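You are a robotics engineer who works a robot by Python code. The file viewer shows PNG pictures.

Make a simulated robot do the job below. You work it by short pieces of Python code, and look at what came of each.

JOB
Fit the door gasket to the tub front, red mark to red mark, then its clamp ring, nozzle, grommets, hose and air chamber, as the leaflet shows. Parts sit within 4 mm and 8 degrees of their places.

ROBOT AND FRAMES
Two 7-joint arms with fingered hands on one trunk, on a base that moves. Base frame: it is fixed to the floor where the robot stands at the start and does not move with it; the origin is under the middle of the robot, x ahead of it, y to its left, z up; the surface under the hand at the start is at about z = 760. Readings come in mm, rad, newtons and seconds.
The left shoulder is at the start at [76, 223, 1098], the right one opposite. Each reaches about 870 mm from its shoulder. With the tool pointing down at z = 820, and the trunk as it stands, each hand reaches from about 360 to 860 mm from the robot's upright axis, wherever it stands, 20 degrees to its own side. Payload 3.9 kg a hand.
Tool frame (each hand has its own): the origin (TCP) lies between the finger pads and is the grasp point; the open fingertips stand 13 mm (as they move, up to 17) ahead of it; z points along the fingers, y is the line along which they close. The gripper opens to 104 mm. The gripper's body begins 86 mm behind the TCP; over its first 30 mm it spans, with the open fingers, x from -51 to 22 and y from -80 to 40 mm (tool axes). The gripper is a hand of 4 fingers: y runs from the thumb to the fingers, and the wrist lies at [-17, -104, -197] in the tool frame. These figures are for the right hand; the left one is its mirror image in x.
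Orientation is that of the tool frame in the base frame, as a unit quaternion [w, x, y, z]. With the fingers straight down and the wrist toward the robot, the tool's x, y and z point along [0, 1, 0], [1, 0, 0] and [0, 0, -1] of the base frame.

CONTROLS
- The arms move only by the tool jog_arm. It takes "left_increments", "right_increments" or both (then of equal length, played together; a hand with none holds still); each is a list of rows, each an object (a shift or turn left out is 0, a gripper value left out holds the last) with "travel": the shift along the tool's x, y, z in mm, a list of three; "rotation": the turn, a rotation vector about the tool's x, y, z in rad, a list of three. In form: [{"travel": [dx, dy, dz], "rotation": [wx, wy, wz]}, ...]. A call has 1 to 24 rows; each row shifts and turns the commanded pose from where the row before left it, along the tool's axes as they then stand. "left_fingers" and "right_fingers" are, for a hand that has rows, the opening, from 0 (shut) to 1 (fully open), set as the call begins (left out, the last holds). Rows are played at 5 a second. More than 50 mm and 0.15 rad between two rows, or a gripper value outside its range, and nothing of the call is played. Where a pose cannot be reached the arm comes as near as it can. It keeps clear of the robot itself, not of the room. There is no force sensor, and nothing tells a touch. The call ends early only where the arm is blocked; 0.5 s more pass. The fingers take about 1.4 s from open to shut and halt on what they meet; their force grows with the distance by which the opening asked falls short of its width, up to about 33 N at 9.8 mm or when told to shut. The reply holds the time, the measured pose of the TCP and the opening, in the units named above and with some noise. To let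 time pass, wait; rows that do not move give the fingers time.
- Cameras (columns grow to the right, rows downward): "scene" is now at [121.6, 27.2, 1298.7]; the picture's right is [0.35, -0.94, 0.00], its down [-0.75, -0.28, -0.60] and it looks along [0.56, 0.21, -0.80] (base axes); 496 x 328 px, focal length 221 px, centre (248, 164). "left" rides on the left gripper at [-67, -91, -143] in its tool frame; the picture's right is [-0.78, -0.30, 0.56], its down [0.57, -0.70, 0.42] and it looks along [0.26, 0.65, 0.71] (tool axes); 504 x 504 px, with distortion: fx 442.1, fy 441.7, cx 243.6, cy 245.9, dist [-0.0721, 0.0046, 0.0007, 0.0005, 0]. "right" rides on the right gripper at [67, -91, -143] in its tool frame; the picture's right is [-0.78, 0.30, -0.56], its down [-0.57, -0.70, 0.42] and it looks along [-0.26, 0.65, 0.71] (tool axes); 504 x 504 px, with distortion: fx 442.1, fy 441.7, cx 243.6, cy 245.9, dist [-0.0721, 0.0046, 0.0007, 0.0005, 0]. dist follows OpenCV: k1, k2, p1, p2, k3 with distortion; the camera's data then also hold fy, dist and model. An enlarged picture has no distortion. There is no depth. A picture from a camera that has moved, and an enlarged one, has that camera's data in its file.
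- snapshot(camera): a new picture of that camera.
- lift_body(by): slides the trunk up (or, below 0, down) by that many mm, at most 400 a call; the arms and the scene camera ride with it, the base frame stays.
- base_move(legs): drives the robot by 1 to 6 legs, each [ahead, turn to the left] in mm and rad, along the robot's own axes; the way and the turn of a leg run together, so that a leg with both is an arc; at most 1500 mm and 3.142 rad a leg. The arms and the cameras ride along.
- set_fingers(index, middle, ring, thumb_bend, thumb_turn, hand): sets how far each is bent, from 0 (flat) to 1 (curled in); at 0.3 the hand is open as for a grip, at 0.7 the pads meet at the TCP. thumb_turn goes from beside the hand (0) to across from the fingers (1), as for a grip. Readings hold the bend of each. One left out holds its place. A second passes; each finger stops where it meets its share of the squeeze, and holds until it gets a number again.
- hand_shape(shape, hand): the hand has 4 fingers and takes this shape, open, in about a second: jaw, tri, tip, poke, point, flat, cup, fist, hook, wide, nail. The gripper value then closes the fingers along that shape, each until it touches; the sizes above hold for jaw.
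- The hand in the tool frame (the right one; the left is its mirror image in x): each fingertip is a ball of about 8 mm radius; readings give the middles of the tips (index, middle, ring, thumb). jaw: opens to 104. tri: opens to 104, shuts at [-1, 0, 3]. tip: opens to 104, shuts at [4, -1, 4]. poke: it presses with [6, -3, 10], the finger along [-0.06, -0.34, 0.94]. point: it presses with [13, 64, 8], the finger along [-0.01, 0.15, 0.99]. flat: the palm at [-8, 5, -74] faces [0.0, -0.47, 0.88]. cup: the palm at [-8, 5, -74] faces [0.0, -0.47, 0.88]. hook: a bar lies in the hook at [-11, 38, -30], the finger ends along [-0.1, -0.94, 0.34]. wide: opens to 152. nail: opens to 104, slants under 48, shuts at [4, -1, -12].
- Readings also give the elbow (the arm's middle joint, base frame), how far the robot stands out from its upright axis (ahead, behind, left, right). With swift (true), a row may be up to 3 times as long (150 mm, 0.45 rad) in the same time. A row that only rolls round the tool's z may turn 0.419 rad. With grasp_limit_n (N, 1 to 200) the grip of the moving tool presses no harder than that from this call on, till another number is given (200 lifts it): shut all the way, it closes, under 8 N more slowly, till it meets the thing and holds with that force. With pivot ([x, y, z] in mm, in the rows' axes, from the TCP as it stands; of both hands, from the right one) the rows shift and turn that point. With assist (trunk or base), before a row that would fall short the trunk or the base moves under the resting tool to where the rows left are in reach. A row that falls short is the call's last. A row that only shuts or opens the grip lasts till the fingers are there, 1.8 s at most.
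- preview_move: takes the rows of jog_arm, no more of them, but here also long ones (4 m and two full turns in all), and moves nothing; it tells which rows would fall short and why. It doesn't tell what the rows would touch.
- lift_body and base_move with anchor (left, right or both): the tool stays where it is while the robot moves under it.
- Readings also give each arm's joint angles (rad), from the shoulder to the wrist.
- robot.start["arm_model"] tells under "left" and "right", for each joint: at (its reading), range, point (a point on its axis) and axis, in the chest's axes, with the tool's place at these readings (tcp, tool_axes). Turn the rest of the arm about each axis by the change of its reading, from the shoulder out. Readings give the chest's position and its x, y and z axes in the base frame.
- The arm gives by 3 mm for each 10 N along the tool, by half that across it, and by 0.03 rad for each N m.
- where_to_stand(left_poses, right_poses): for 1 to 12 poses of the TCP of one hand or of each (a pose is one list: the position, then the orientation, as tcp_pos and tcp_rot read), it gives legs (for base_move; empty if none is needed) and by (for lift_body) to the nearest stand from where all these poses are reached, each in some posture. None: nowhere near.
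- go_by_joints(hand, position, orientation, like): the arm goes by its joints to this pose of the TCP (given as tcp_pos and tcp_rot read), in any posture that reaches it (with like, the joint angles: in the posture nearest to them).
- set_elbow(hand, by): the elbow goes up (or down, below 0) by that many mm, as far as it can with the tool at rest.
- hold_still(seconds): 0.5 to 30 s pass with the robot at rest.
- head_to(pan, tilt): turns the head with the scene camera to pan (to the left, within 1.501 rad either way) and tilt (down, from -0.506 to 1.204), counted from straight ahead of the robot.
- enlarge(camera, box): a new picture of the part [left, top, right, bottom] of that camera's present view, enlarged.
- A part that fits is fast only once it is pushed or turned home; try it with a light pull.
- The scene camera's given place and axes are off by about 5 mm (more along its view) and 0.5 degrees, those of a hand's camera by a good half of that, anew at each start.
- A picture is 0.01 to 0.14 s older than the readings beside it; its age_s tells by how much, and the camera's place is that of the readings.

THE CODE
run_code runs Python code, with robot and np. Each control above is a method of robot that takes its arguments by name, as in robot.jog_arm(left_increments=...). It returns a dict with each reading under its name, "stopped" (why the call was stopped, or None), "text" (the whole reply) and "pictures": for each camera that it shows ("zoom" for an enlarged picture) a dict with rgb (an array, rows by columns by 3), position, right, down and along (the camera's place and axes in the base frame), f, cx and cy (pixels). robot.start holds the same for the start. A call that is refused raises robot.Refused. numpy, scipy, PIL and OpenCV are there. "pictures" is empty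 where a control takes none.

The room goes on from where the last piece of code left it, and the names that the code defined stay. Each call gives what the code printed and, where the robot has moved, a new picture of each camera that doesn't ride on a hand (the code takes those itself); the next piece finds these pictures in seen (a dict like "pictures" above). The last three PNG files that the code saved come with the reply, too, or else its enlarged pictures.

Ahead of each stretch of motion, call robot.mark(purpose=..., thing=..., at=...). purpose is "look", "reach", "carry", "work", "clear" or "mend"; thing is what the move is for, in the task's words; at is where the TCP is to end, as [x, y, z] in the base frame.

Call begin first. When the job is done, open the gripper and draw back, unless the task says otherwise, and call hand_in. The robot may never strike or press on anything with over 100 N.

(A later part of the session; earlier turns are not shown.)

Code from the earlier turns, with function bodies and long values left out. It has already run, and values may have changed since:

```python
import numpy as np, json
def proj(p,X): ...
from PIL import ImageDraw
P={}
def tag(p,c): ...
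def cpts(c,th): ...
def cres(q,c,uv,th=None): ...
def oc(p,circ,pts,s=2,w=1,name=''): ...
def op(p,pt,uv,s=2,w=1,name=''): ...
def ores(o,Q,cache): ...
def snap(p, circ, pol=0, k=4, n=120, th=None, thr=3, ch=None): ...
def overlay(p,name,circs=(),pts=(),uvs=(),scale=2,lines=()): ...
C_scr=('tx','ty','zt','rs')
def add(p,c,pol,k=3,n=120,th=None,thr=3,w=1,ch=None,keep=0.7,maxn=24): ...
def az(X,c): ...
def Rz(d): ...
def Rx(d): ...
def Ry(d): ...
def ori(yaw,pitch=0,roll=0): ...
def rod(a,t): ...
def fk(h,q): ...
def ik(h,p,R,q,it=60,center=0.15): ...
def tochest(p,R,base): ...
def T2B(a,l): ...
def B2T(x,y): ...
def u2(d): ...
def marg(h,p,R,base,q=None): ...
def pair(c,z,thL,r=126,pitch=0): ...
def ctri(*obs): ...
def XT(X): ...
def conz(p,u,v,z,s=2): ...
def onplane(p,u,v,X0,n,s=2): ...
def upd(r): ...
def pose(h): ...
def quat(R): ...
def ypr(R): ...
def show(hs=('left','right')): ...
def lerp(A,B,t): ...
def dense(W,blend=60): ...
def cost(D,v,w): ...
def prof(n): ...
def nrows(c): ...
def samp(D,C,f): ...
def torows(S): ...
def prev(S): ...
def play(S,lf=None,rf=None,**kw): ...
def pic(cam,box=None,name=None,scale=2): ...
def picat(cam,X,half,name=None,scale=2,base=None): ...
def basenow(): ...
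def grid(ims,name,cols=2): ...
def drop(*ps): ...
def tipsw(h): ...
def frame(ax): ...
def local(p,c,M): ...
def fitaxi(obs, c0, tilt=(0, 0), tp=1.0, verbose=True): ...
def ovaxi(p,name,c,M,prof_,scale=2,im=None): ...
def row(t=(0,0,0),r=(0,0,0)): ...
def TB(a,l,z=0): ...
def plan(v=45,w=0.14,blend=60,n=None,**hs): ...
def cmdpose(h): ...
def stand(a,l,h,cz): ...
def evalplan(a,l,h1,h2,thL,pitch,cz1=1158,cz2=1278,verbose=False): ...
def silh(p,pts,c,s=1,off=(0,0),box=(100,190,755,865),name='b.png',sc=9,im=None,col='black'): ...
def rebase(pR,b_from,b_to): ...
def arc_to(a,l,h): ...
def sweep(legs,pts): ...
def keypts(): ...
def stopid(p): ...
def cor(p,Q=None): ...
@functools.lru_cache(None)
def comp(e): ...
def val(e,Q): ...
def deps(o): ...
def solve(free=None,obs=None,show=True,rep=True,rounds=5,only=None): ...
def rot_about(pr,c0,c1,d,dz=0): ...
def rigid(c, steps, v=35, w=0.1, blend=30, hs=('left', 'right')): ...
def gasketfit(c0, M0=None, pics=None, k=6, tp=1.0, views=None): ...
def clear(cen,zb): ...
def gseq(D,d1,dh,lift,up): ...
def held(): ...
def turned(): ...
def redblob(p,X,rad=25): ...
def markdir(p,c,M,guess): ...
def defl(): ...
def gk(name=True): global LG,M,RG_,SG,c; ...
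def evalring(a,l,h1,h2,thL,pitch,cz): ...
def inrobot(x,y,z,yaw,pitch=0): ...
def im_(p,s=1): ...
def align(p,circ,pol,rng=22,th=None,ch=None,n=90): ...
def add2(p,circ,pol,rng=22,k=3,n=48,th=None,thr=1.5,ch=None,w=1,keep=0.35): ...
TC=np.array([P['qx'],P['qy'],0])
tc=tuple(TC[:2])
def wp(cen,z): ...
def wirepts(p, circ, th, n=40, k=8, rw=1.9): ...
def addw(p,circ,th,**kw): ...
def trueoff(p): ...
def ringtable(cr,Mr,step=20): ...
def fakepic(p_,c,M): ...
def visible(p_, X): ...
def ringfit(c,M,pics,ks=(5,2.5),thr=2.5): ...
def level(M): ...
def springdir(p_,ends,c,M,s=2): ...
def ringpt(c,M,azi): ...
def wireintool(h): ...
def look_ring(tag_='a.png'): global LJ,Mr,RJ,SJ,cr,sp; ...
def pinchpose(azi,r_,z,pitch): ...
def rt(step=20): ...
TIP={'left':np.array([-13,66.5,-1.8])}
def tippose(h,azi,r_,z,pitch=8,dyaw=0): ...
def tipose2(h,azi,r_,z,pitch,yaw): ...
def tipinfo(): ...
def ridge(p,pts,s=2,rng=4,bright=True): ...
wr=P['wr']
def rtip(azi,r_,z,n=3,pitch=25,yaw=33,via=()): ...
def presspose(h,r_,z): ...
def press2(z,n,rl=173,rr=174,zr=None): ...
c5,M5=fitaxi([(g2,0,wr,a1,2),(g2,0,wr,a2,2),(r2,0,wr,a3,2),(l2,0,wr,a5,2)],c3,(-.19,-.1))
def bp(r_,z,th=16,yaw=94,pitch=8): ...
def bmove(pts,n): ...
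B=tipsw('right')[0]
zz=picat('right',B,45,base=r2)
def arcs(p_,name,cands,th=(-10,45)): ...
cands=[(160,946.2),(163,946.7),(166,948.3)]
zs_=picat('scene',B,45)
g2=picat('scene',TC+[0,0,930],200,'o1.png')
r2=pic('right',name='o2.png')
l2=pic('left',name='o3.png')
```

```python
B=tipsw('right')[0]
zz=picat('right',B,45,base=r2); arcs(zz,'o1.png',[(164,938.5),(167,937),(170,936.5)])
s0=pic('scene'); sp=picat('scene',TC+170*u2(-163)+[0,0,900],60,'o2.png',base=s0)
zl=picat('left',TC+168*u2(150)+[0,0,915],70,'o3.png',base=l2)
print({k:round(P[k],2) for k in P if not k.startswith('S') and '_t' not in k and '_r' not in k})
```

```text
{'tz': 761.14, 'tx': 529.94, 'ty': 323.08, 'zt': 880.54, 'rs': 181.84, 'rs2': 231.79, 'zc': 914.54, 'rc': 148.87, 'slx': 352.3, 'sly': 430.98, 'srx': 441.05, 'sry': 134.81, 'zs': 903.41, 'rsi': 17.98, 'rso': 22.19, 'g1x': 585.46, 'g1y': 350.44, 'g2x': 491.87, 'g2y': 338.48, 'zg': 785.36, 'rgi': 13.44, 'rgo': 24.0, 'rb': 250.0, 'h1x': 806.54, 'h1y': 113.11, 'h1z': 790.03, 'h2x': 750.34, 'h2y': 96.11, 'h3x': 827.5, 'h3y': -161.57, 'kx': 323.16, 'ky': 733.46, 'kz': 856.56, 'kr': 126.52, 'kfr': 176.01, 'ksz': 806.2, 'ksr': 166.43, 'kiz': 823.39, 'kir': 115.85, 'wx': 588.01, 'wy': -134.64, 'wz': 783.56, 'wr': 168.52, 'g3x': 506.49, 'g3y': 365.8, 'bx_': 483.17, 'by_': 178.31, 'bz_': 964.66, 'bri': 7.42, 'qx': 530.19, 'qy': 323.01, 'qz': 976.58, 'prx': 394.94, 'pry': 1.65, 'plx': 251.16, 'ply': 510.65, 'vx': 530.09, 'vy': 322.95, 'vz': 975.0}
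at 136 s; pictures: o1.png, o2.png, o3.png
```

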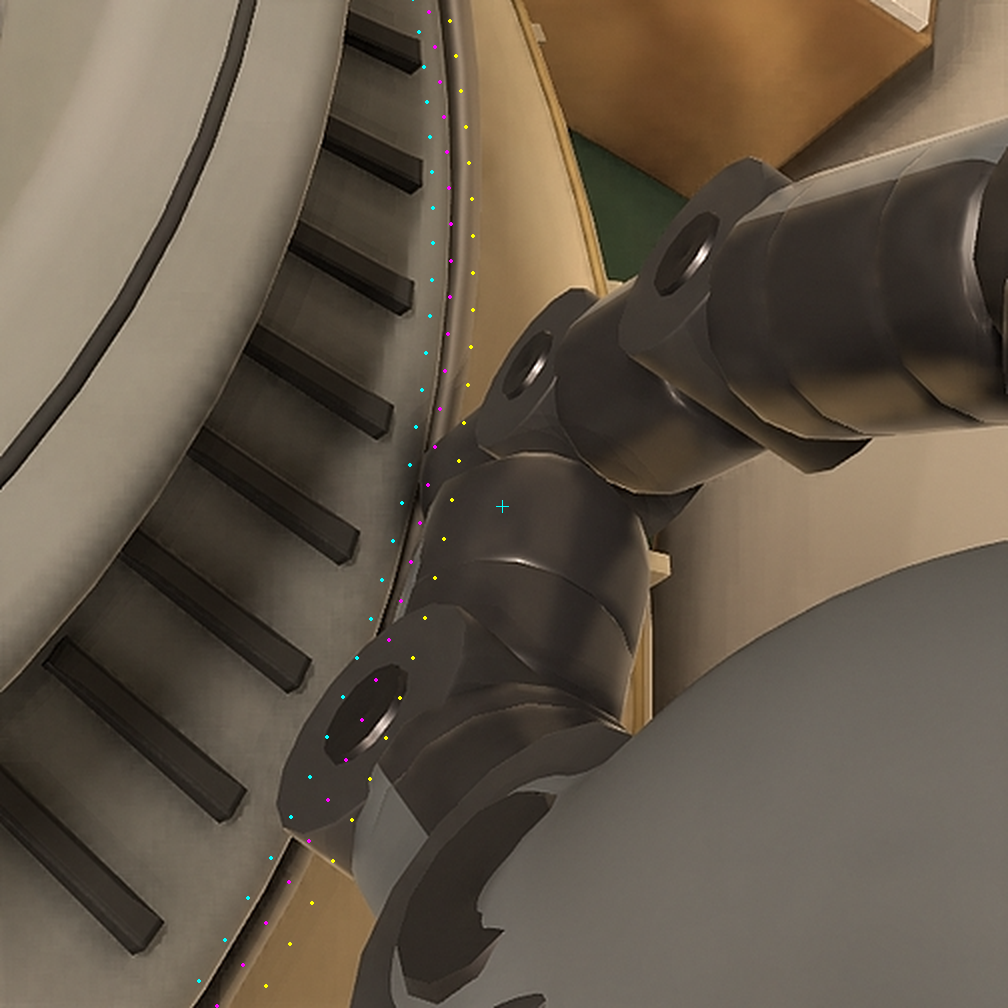

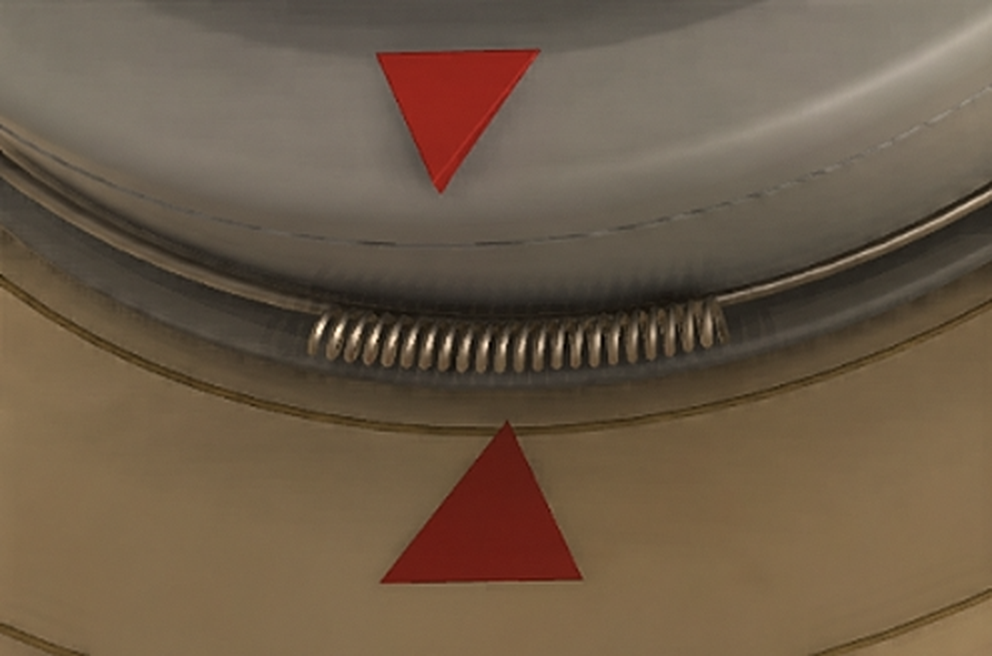

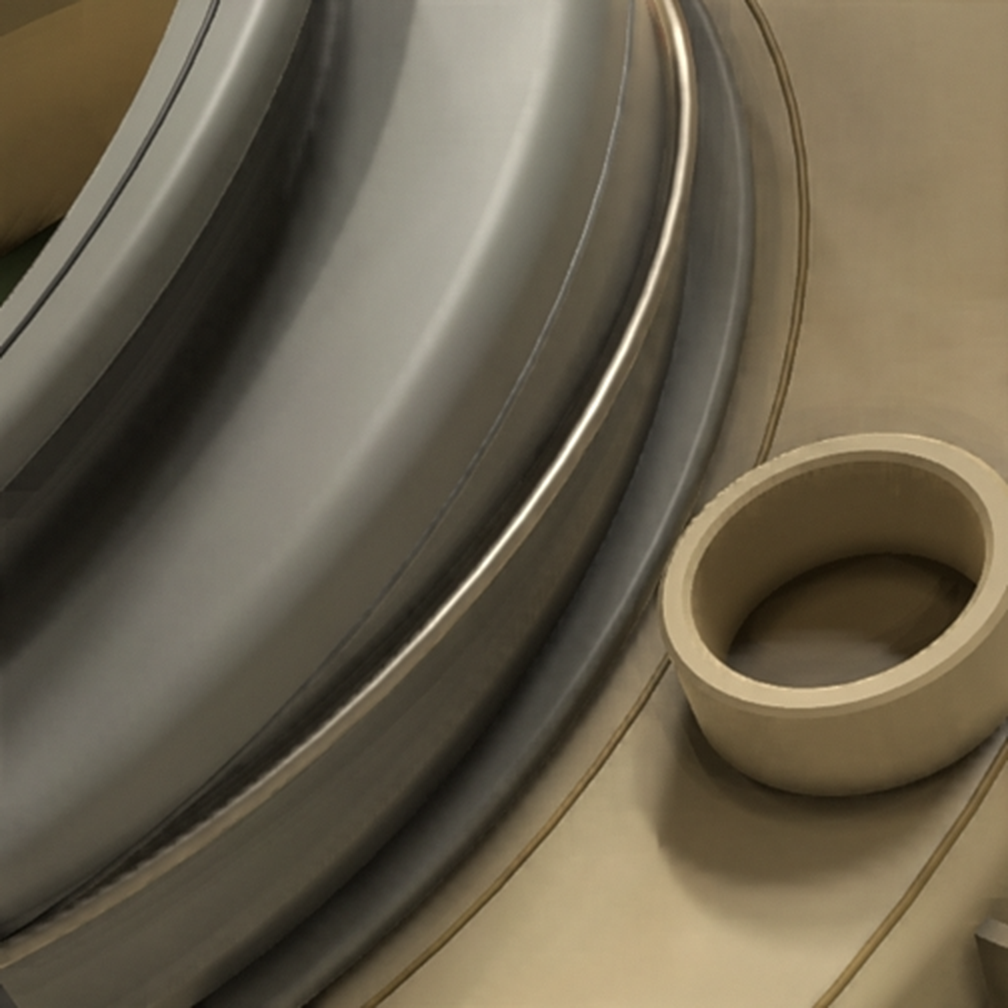

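```python
def oncyl(p,u,v,r_,s=2,far=False):
    a=conz(p,u,v,1000,s); b=conz(p,u,v,850,s); d=b-a; o=a[:2]-tc; A=d[:2]@d[:2]; Bq=2*o@d[:2]; C=o@o-r_*r_; D=Bq*Bq-4*A*C
    if D<0: return None
    t=(-Bq+(1 if far else -1)*np.sqrt(D))/(2*A); X=a+t*d; return round(az(X,tc)[0],1),round(X[2],1)
print('seam L',[oncyl(zl,u,v,165.4) for u,v in[(628,50),(600,185),(540,335),(480,452),(400,570),(300,690)]])
print('wire L',[oncyl(zl,u,v,168.3) for u,v in[(680,50),(680,170),(640,320),(560,462),(450,612),(300,742),(150,858),(20,938)]])
print('scr L',[np.round(az(conz(zl,u,v,880.54),tc),1) for u,v in[(805,200),(775,430),(600,765),(450,935)]])
print('seam S',[oncyl(sp,u,v,165.4) for u,v in[(60,165),(200,221),(420,245),(700,212),(900,140)]])
print('wire S',[oncyl(sp,u,v,168.3) for u,v in[(10,172),(100,230),(200,277),(280,300),(750,293),(850,262),(980,200)]])
print('scr S',[np.round(az(conz(sp,u,v,880.54),tc),1) for u,v in[(100,338),(300,412),(600,427),(900,347)]])
zr=picat('scene',TC+170*u2(-95)+[0,0,905],70,'o1.png',base=s0)
zq=picat('right',TC+168*u2(-25)+[0,0,930],60,'o2.png',base=r2)
```

```text
seam L [(171.0, 929.4), (162.2, 929.5), (153.1, 929.9), (146.5, 929.1), (139.5, 929.1), (132.0, 929.1)]
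wire L [(178.2, 909.0), (169.9, 907.7), (159.5, 909.8), (149.8, 914.5), (140.1, 917.6), (130.3, 924.6), (121.2, 928.1), (113.7, 930.9)]
scr L [array([174.6, 181.6]), array([160. , 182.1]), array([140.3, 182. ]), array([129.4, 181.9])]
seam S [(169.0, 921.9), (179.6, 923.1), (-165.6, 927.6), (-148.5, 927.2), (-135.7, 926.5)]
wire S [(162.1, 901.6), (169.9, 901.1), (177.2, 898.5), (-177.2, 898.6), (-147.6, 894.5), (-141.2, 893.5), (-132.3, 893.6)]
scr S [array([170.6, 181.5]), array([-175.7,  182.1]), array([-157.9,  182.6]), array([-140.1,  182.3])]
at 136 s; pictures: o1.png, o2.png
```

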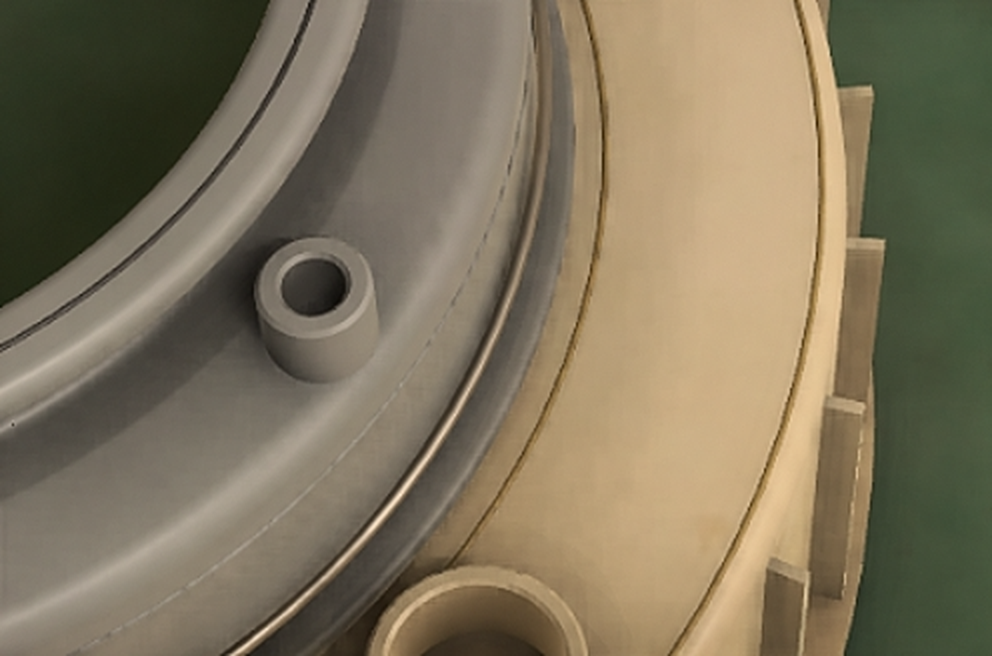

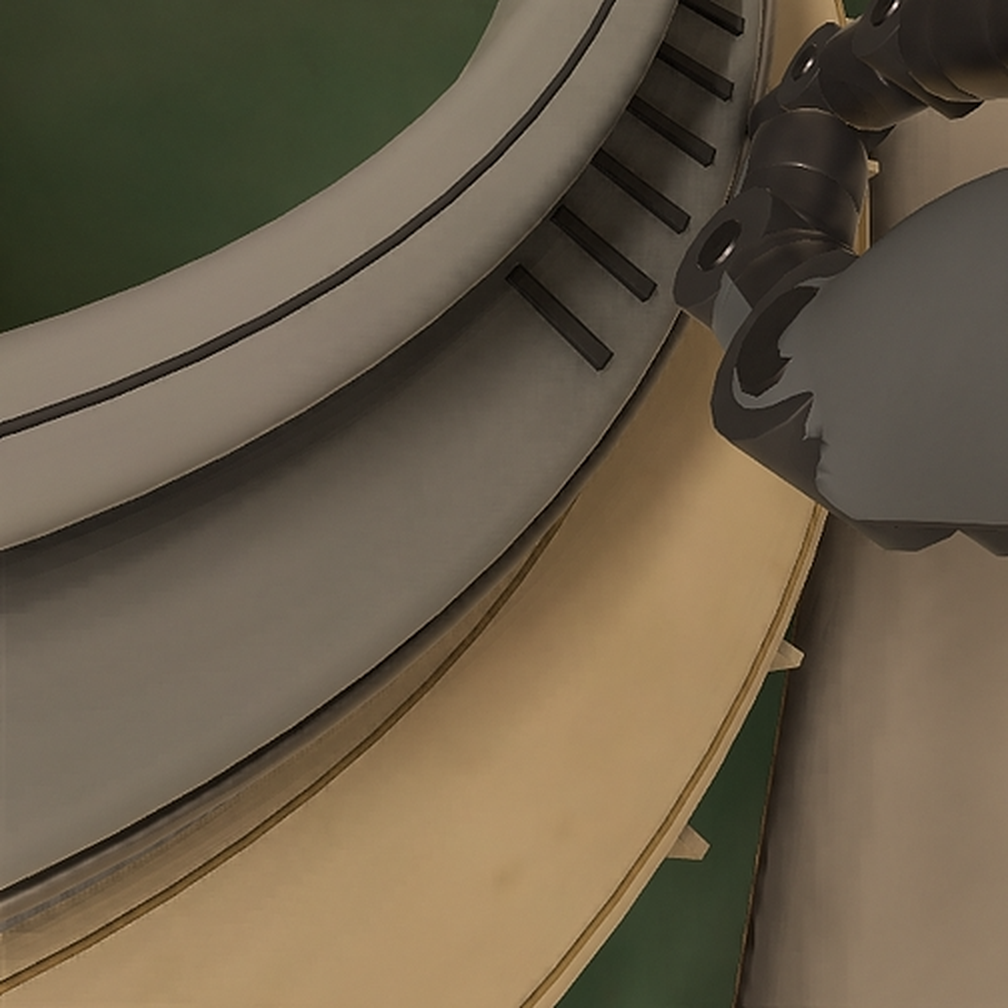

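```python
TIP['left']=np.array([-13.1,61.5,-0.7]); TIP['right']=np.array([12.6,62.4,-0.5])
def lp(r_,z,th=68,yaw=-48,pitch=7): return tipose2('left',th,r_,z,pitch,yaw)
print([np.round(marg('left',*lp(r_,z,th,yaw),basenow())[0],2) for r_,z in[(169,958),(174,930)] for th,yaw in[(68,-48),(68,-55),(62,-45)]])
WL=[tipose2('left',92,174,970,5,-56),lp(169,965),lp(169,957)]
S=plan(left=WL,v=30,w=0.1,blend=12)
n=len(S['left'])-1
rz=np.interp(np.arange(n+1),[0,3,n],[932,945.5,945.5]); rr=np.interp(np.arange(n+1),[0,3,n],[174.8,171.5,171.5])
S['right']=[cmdpose('right')]+[bp(a,b) for a,b in zip(rr[1:],rz[1:])]
robot.mark(purpose='mend',thing='clamp ring: second finger at its high side',at=[float(x) for x in WL[-1][0]])
play(S); tipinfo()
s0=pic('scene'); g2=picat('scene',TC+[0,0,930],200,'o1.png',base=s0); l2=pic('left',name='o3.png')
B=tipsw('left')[0]
zl=picat('left',B,50,base=l2)
def ringc(z0,a,th,d):
    M=frame([-np.tan(np.arcsin(a/wr))*np.cos(np.radians(th)),-np.tan(np.arcsin(a/wr))*np.sin(np.radians(th)),1]); return TC+[0,0,z0]-d*u2(th),M
im=overlay(zl,None,pts=[B],circs=[(TC[0],TC[1],929.3,165.4)]); ovaxi(zl,'o2.png',*ringc(918.6,24.1,55,0.5),[(0,wr)],im=im)
```

```text
[0.58, 0.4, 0.58, 0.47, 0.24, 0.46]
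left at [561.9 536.9 962.9] miss [-0.33  3.07 -0.9 ] rot miss deg [-0.12 -0.02 -0.23] w 95.8 q [0.937, 0.77, -0.707, 1.063, 1.56, -1.332, -1.049]
right at [710.5 309.1 955.5] miss [-1.33 -0.29  1.81] rot miss deg [0.42 0.19 0.12] w 0.1 q [1.14, 0.286, -0.848, 0.85, 1.279, -1.133, -0.583]
left index [-13.1  61.5  -0.7] az,r [ 68.5 171.5] z 956.2 meas-cmd [-0.29  3.01 -0.64]
right index [13.4 63.9  0.2] az,r [ 16.6 169.5] z 946.9 meas-cmd [-1.61 -0.34  1.89]
at 138 s; pictures: scene, o1.png, o3.png, o2.png
```

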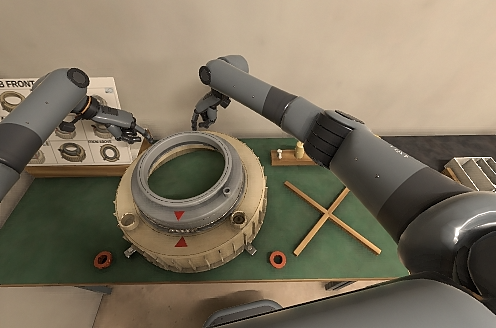

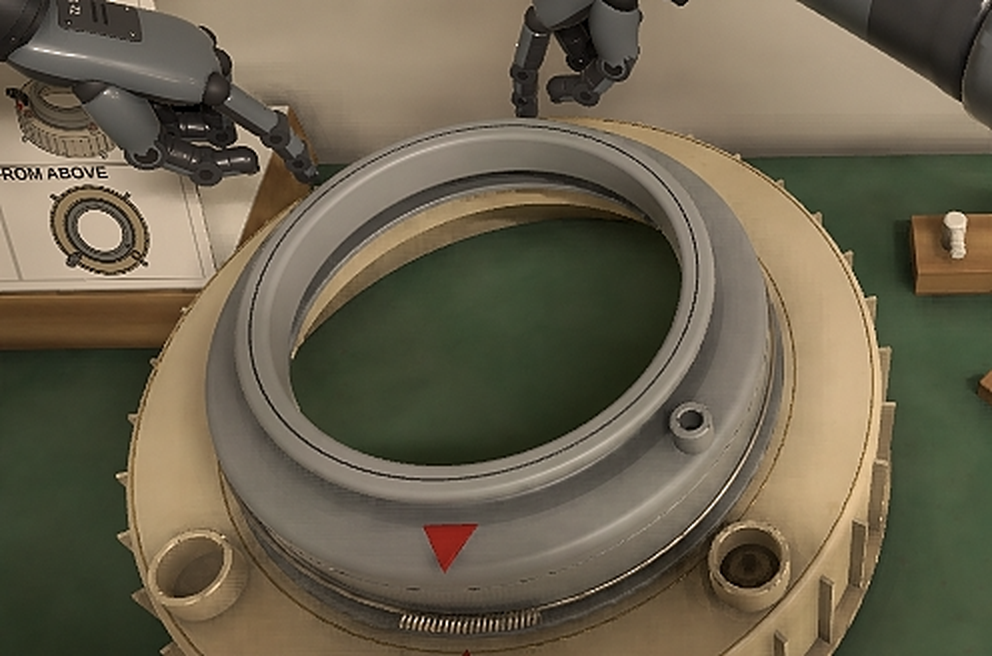

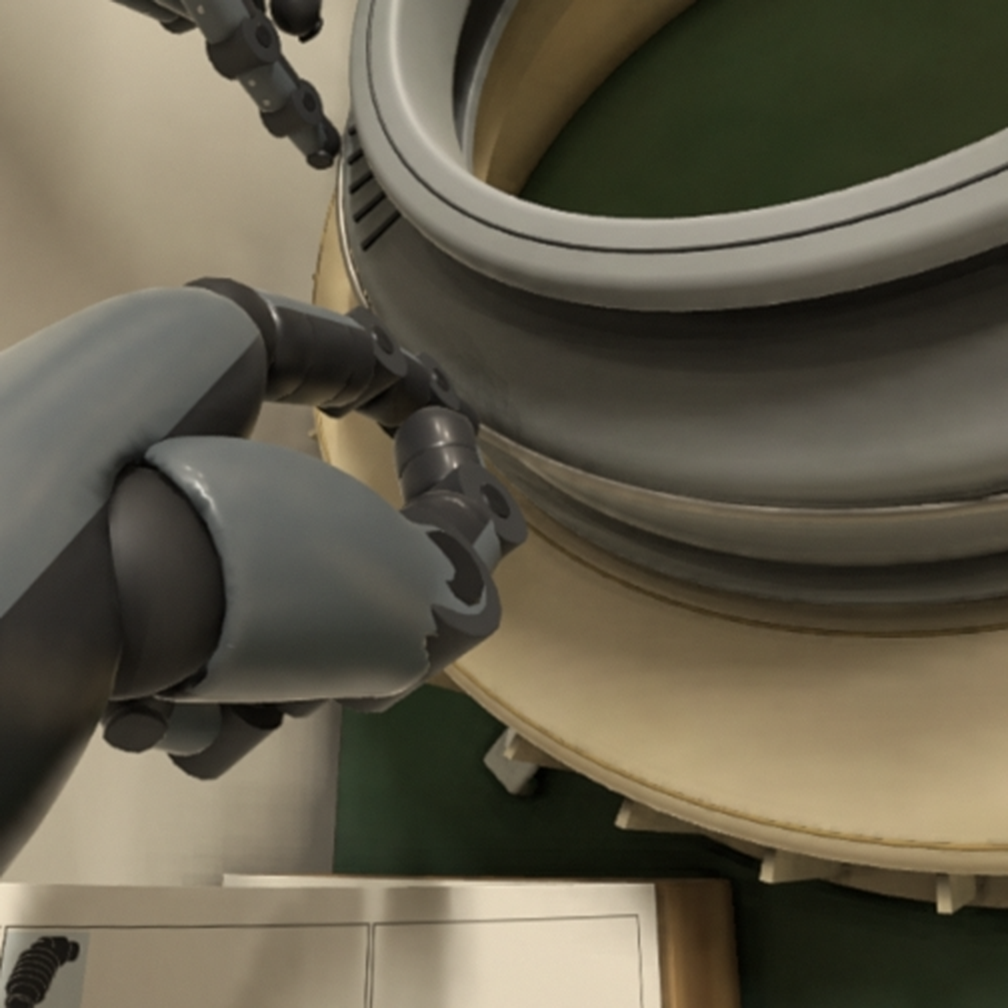

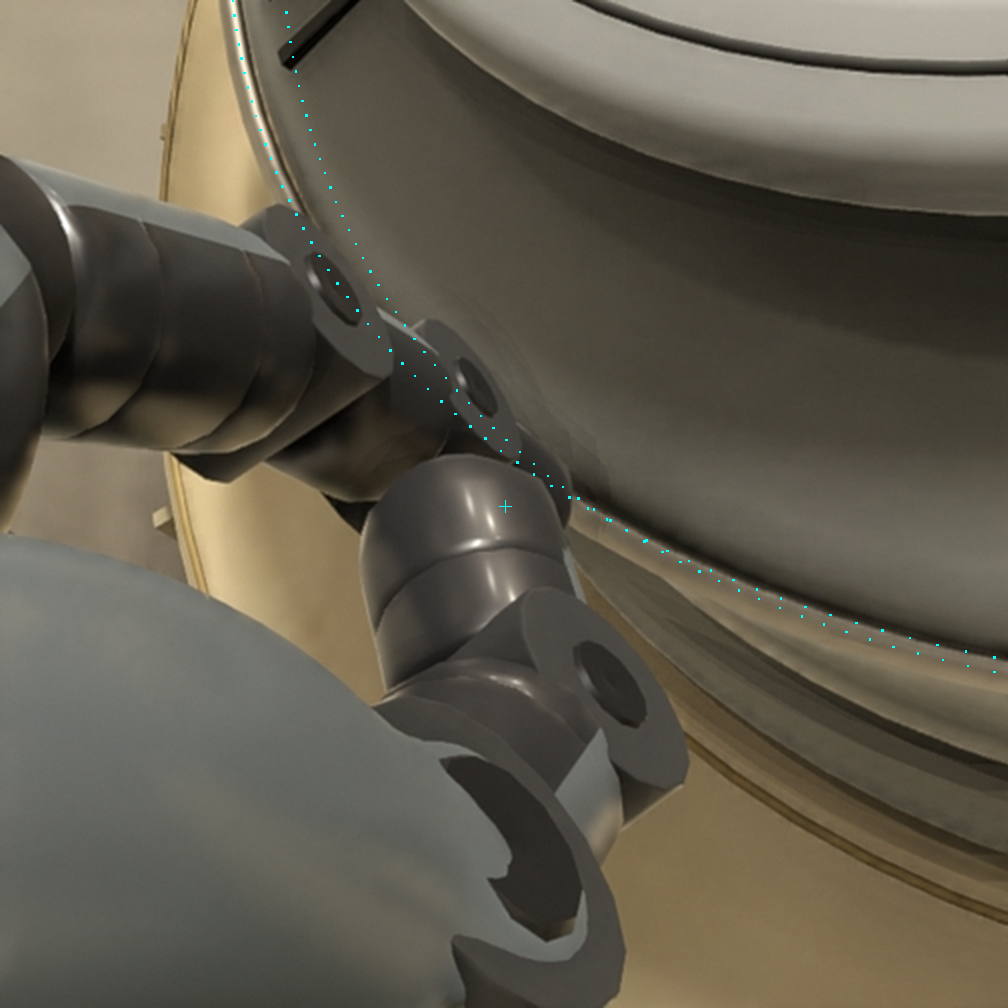

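```python
zl2=picat('left',tipsw('right')[0]+[0,0,-5],28,base=l2)
im=overlay(zl2,None,pts=[tipsw('right')[0]],circs=[(TC[0],TC[1],929.3,165.4),(TC[0],TC[1],937,165.4)]); im.save('o1.png')
zr2=picat('right',tipsw('left')[0]+[0,0,-10],40,'o2.png')
```

```text
at 138 s; pictures: o1.png, o2.png
```

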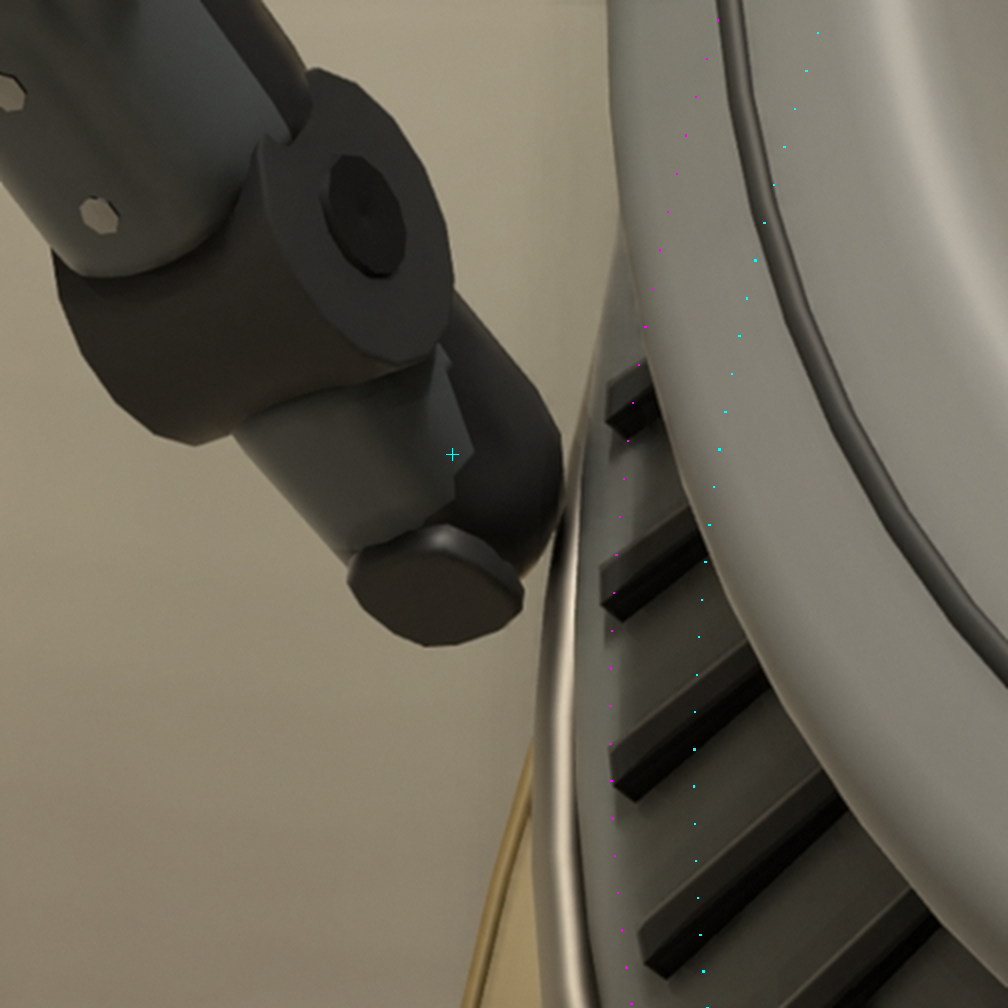

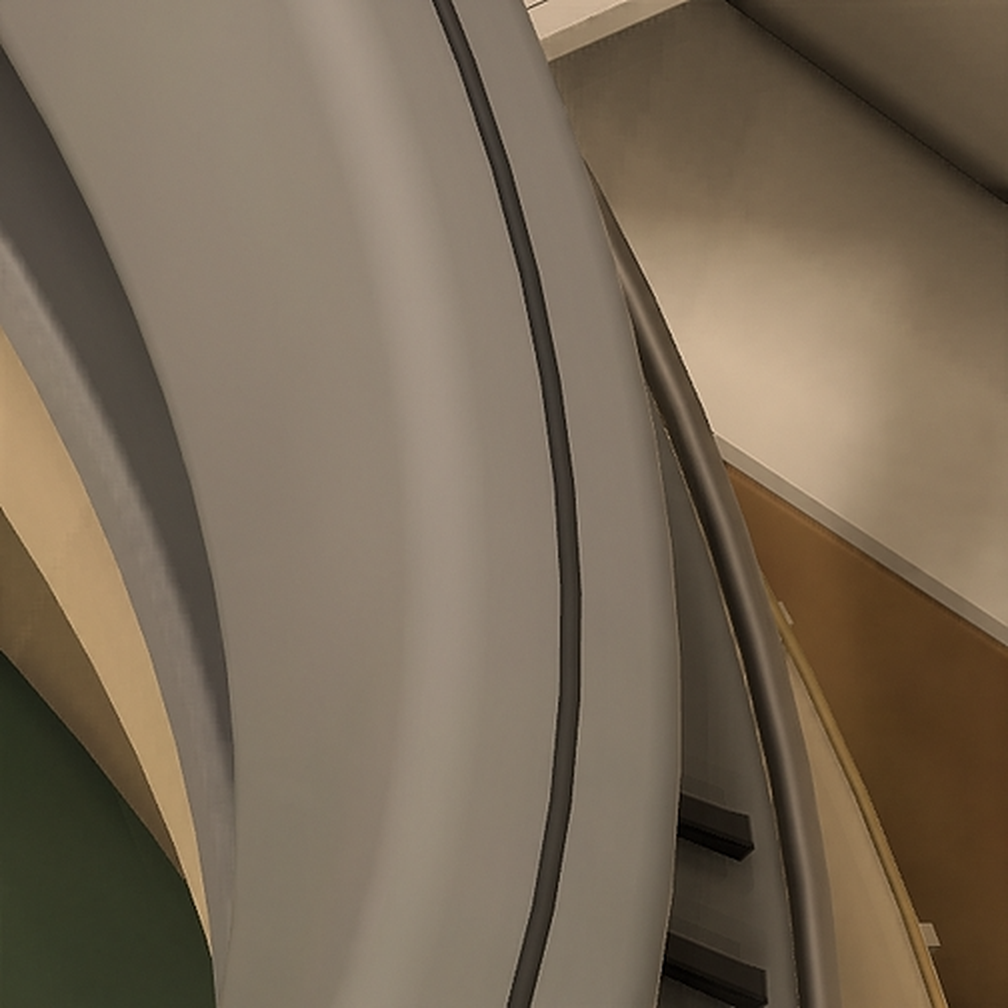

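```python
robot.mark(purpose='work',thing='clamp ring: press its high side over the shoulder',at=[float(x) for x in lp(171,935)[0]])
S=plan(left=[lp(166.8,951.5),lp(168,946),lp(169.2,942)],n=5,blend=3); play(S); tipinfo()
s0=pic('scene'); g2=picat('scene',TC+[0,0,930],200,'o1.png',base=s0); l2=pic('left',name='o3.png')
zl2=picat('left',tipsw('right')[0]+[0,0,-5],28,'o2.png',base=l2)
```

```text
left at [561.9 534.7 955.4] miss [-0.41  0.68  6.6 ] rot miss deg [-0.92 -0.82 -0.12] w 95.8 q [0.923, 0.759, -0.698, 1.051, 1.566, -1.316, -1.07]
left index [-13.1  61.5  -0.7] az,r [ 68.2 169.5] z 949.9 meas-cmd [-0.46  0.73  6.41]
right index [12.6 62.5  0.7] az,r [ 15.9 170.2] z 948.0 meas-cmd [-1.48 -0.75  3.32]
at 139 s; pictures: scene, o1.png, o3.png, o2.png
```

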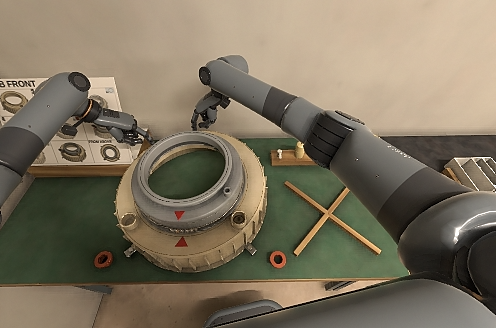

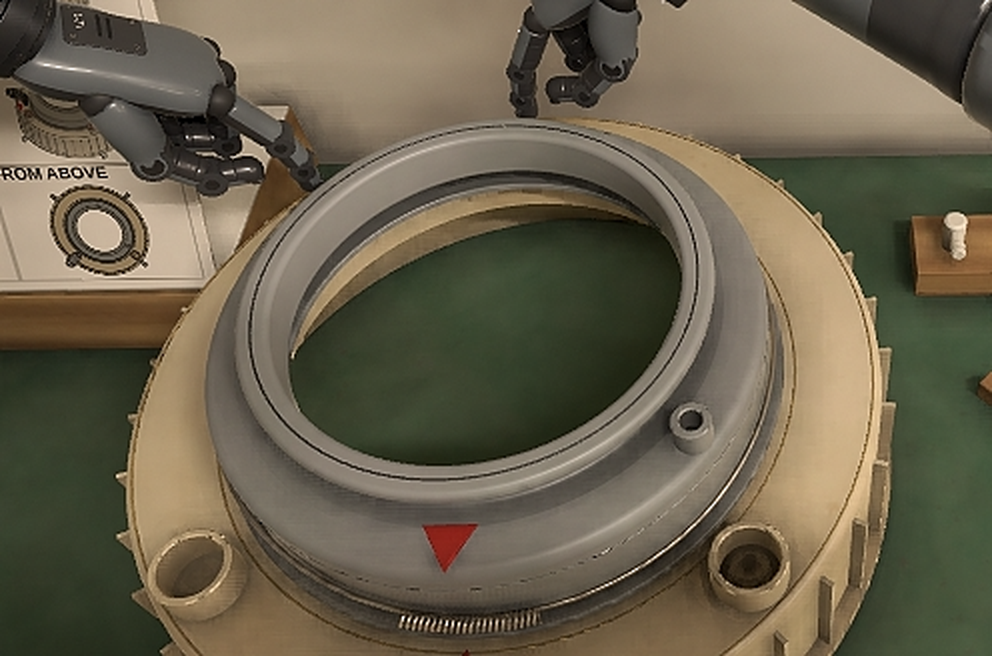

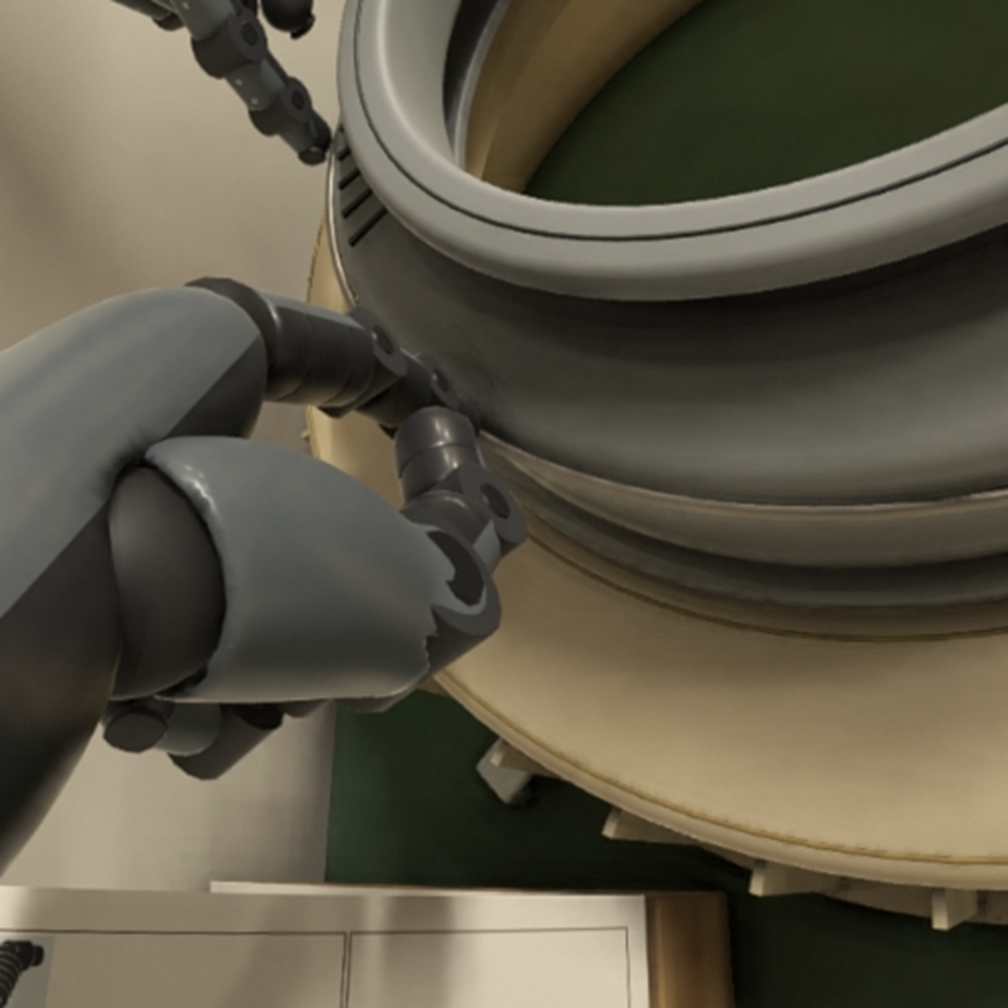

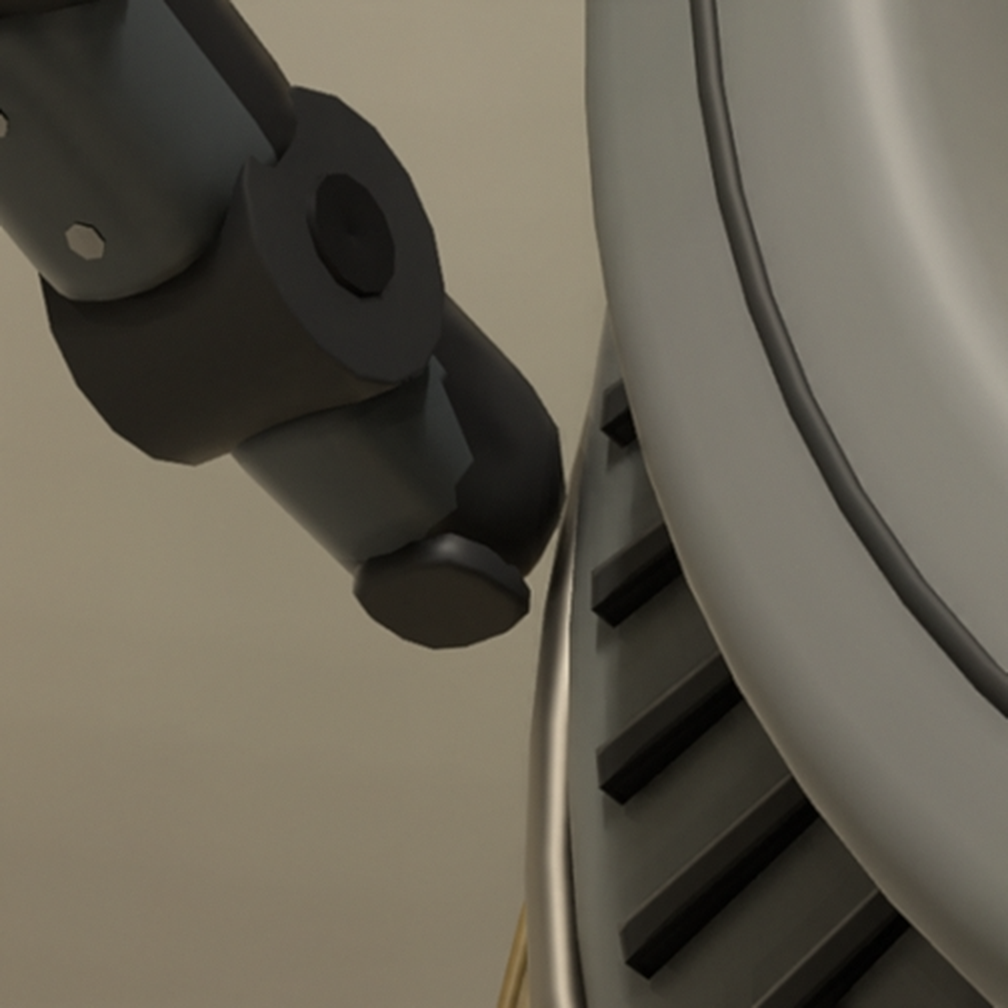

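```python
def fp(r_,z,th=-137,yaw=56,pitch=-11): return tipose2('right',th,r_,z,pitch,yaw)
for yaw in(45,56,70): print(yaw,[np.round(marg('right',*fp(r_,z,yaw=yaw),basenow())[0],2) for r_,z in[(190,985),(188,897),(178,920)]])
WR=[bp(173,1005),tipose2('right',-125,185,1012,-6,62),fp(190,960),fp(189,903)]
S=plan(right=WR,v=45,w=0.14,blend=45)
n=len(S['right'])-1
lz=np.interp(np.arange(n+1),[0,3,n],[942,954,954]); lr=np.interp(np.arange(n+1),[0,3,n],[169.2,168.3,168.3])
S['left']=[cmdpose('left')]+[lp(a,b) for a,b in zip(lr[1:],lz[1:])]
r=prev(S)
for s in S['right']: X=s[0]+s[1]@TIP['right']; print(np.round(az(X,tc),1),round(X[2],1),end=' | ')
sp=picat('scene',TC+170*u2(-137)+[0,0,897],40,'o2.png',base=s0)
```

```text
45 [0.07, 0.31, 0.26]
56 [-0.04, 0.24, 0.19]
70 [-0.49, 0.19, 0.14]
15 rows: right hand would fall short: row 11, 12 (row 11: the arm would meet the robot's body; short by 41.0 mm and 0.087 rad; another posture of the arm reaches the last pose; with assist the robot looks for a place from which the rows are in reach)
left fingertips at the last pose, as now bent (base frame): [[593.0, 479.0, 953.0], [570.0, 541.0, 1017.0], [582.0, 555.0, 1023.0], [570.0, 497.0, 984.0]]
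right fingertips at the last pose, as now bent (base frame): [[392.0, 195.0, 902.0], [368.0, 116.0, 944.0], [381.0, 102.0, 948.0], [367.0, 167.0, 922.0]]
[ 16.  171.6] 945.5 | [ 16.  171.8] 953.9 | [ 16.  172.2] 979.1 | [ 12.6 147.2] 1004.5 | [  5.2 112.9] 1006.2 | [-8.4 82.2] 1007.0 | [-34.5  60.9] 1007.8 | [-71.6  60.3] 1008.6 | [-98.6  81.3] 1009.4 | [-112.7  112.5] 1010.3 | [-120.4  147.7] 1011.1 | [-126.7  178.9] 1002.2 | [-133.5  187.5] 974.2 | [-137.   189.5] 936.5 | [-137.   189.1] 911.4 | [-137.  189.] 903.0 |
at 139 s; pictures: scene, o2.png
```

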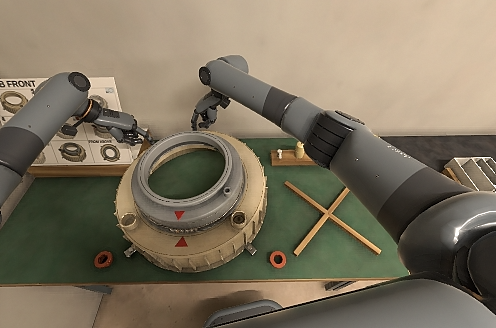

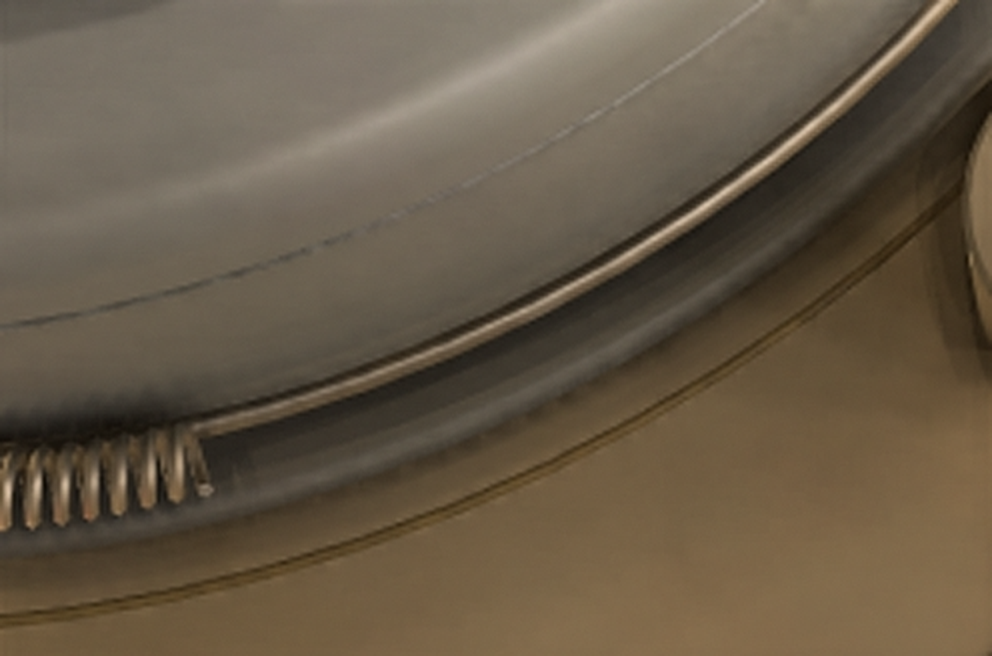

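```python
for r_ in(167.3,168.3): print(r_,[oncyl(sp,u,v,r_) for u,v in[(220,424),(400,368),(600,272),(800,140),(940,12)]])
print('seam',[oncyl(sp,u,v,165.4) for u,v in[(20,325),(200,286),(600,118),(750,12)]])
print('scr',[np.round(az(conz(sp,u,v,880.54),tc),1) for u,v in[(20,618),(400,527),(700,386),(900,244)]])
WR=[bp(176,968),tipose2('right',-25,192,975,8,95),tipose2('right',-70,195,968,6,85),tipose2('right',-112,195,955,0,66),fp(191,928,pitch=-7),fp(189,903)]
S=plan(right=WR,v=45,w=0.14,blend=30)
n=len(S['right'])-1
lz=np.interp(np.arange(n+1),[0,3,n],[942,954,954]); lr=np.interp(np.arange(n+1),[0,3,n],[169.2,168.3,168.3])
S['left']=[cmdpose('left')]+[lp(a,b) for a,b in zip(lr[1:],lz[1:])]
r=prev(S)
for s in S['right']: X=s[0]+s[1]@TIP['right']; print(np.round(az(X,tc),1),round(X[2],1),end=' | ')
print(robot.preview_move(right_increments=torows(S['right']+[fp(178,896),fp(177,922)]))['text'])
```

```text
167.3 [(-148.8, 891.9), (-141.2, 891.2), (-132.1, 891.5), (-122.0, 890.6), (-113.7, 890.5)]
168.3 [(-148.7, 894.2), (-141.2, 893.5), (-132.2, 893.7), (-122.2, 893.0), (-114.0, 893.1)]
seam [(-154.4, 927.1), (-147.2, 926.9), (-130.1, 925.9), (-122.6, 926.9)]
scr [array([-157.6,  182.2]), array([-143.1,  182.1]), array([-130.6,  182.5]), array([-121.2,  182.7])]
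16 rows: every row is in reach
left fingertips at the last pose, as now bent (base frame): [[593.0, 479.0, 953.0], [570.0, 541.0, 1017.0], [582.0, 555.0, 1023.0], [570.0, 497.0, 984.0]]
right fingertips at the last pose, as now bent (base frame): [[392.0, 195.0, 902.0], [368.0, 115.0, 944.0], [381.0, 102.0, 948.0], [367.0, 166.0, 922.0]]
[ 16.  171.6] 945.5 | [ 16.  173.2] 953.9 | [ 10.3 172.5] 968.3 | [ -4.  171.9] 971.3 | [-17.6 181.4] 973.6 | [-30.4 185.2] 974.0 | [-42.9 178.9] 972.2 | [-55.7 180.9] 970.3 | [-67.8 189.2] 968.2 | [-79.1 185.4] 965.0 | [-90.5 181.1] 961.6 | [-102.1  184.8] 958.2 | [-113.   190.9] 952.8 | [-123.8  188.2] 942.1 | [-134.4  189.4] 928.8 | [-137.   189.6] 910.3 | [-137.  189.] 903.0 | every row is in reach
right fingertips at the last pose, as now bent (base frame): [[401.0, 203.0, 921.0], [376.0, 124.0, 963.0], [390.0, 110.0, 967.0], [376.0, 175.0, 941.0]]
at 139 s; pictures: scene
```

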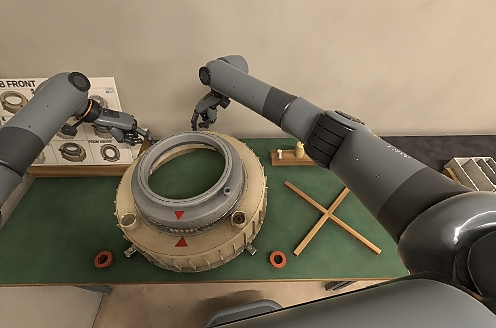

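```python
robot.mark(purpose='mend',thing='clamp ring: lift its low side level',at=[float(x) for x in fp(177,922)[0]])
play(S); tipinfo()
s0=pic('scene'); r2=pic('right',name='o1.png'); B=tipsw('right')[0]
zz=picat('right',B,45,base=r2)
overlay(zz,'o2.png',pts=[B],circs=[(TC[0],TC[1],929.3,165.4),(TC[0],TC[1],895,167.5),C_scr,(TC[0],TC[1],888,165.4)])
sp=picat('scene',TC+172*u2(-137)+[0,0,897],40,base=s0); overlay(sp,'o3.png',pts=[B],circs=[(TC[0],TC[1],929.3,165.4),(TC[0],TC[1],895,167.5),C_scr])
```

```text
right at [367.8 135.5 892.2] miss [-0.31 -0.8   1.6 ] rot miss deg [ 0.13 -0.12 -0.36] w 96.0 q [1.18, 0.792, -2.255, 2.337, -0.374, -1.297, 2.059]
left at [562.4 532.5 961.9] miss [ 0.43 -0.68  1.1 ] rot miss deg [-0.16  0.09 -0.22] w 0.2 q [0.937, 0.782, -0.733, 1.08, 1.578, -1.314, -1.038]
left index [-13.4  63.6  -0.2] az,r [ 67.2 166.5] z 954.5 meas-cmd [ 0.66 -1.06  1.08]
right index [12.6 62.5  0.7] az,r [-136.8  189.3] z 903.6 meas-cmd [-0.17 -0.56  1.82]
at 144 s; pictures: scene, o1.png, o2.png, o3.png
```

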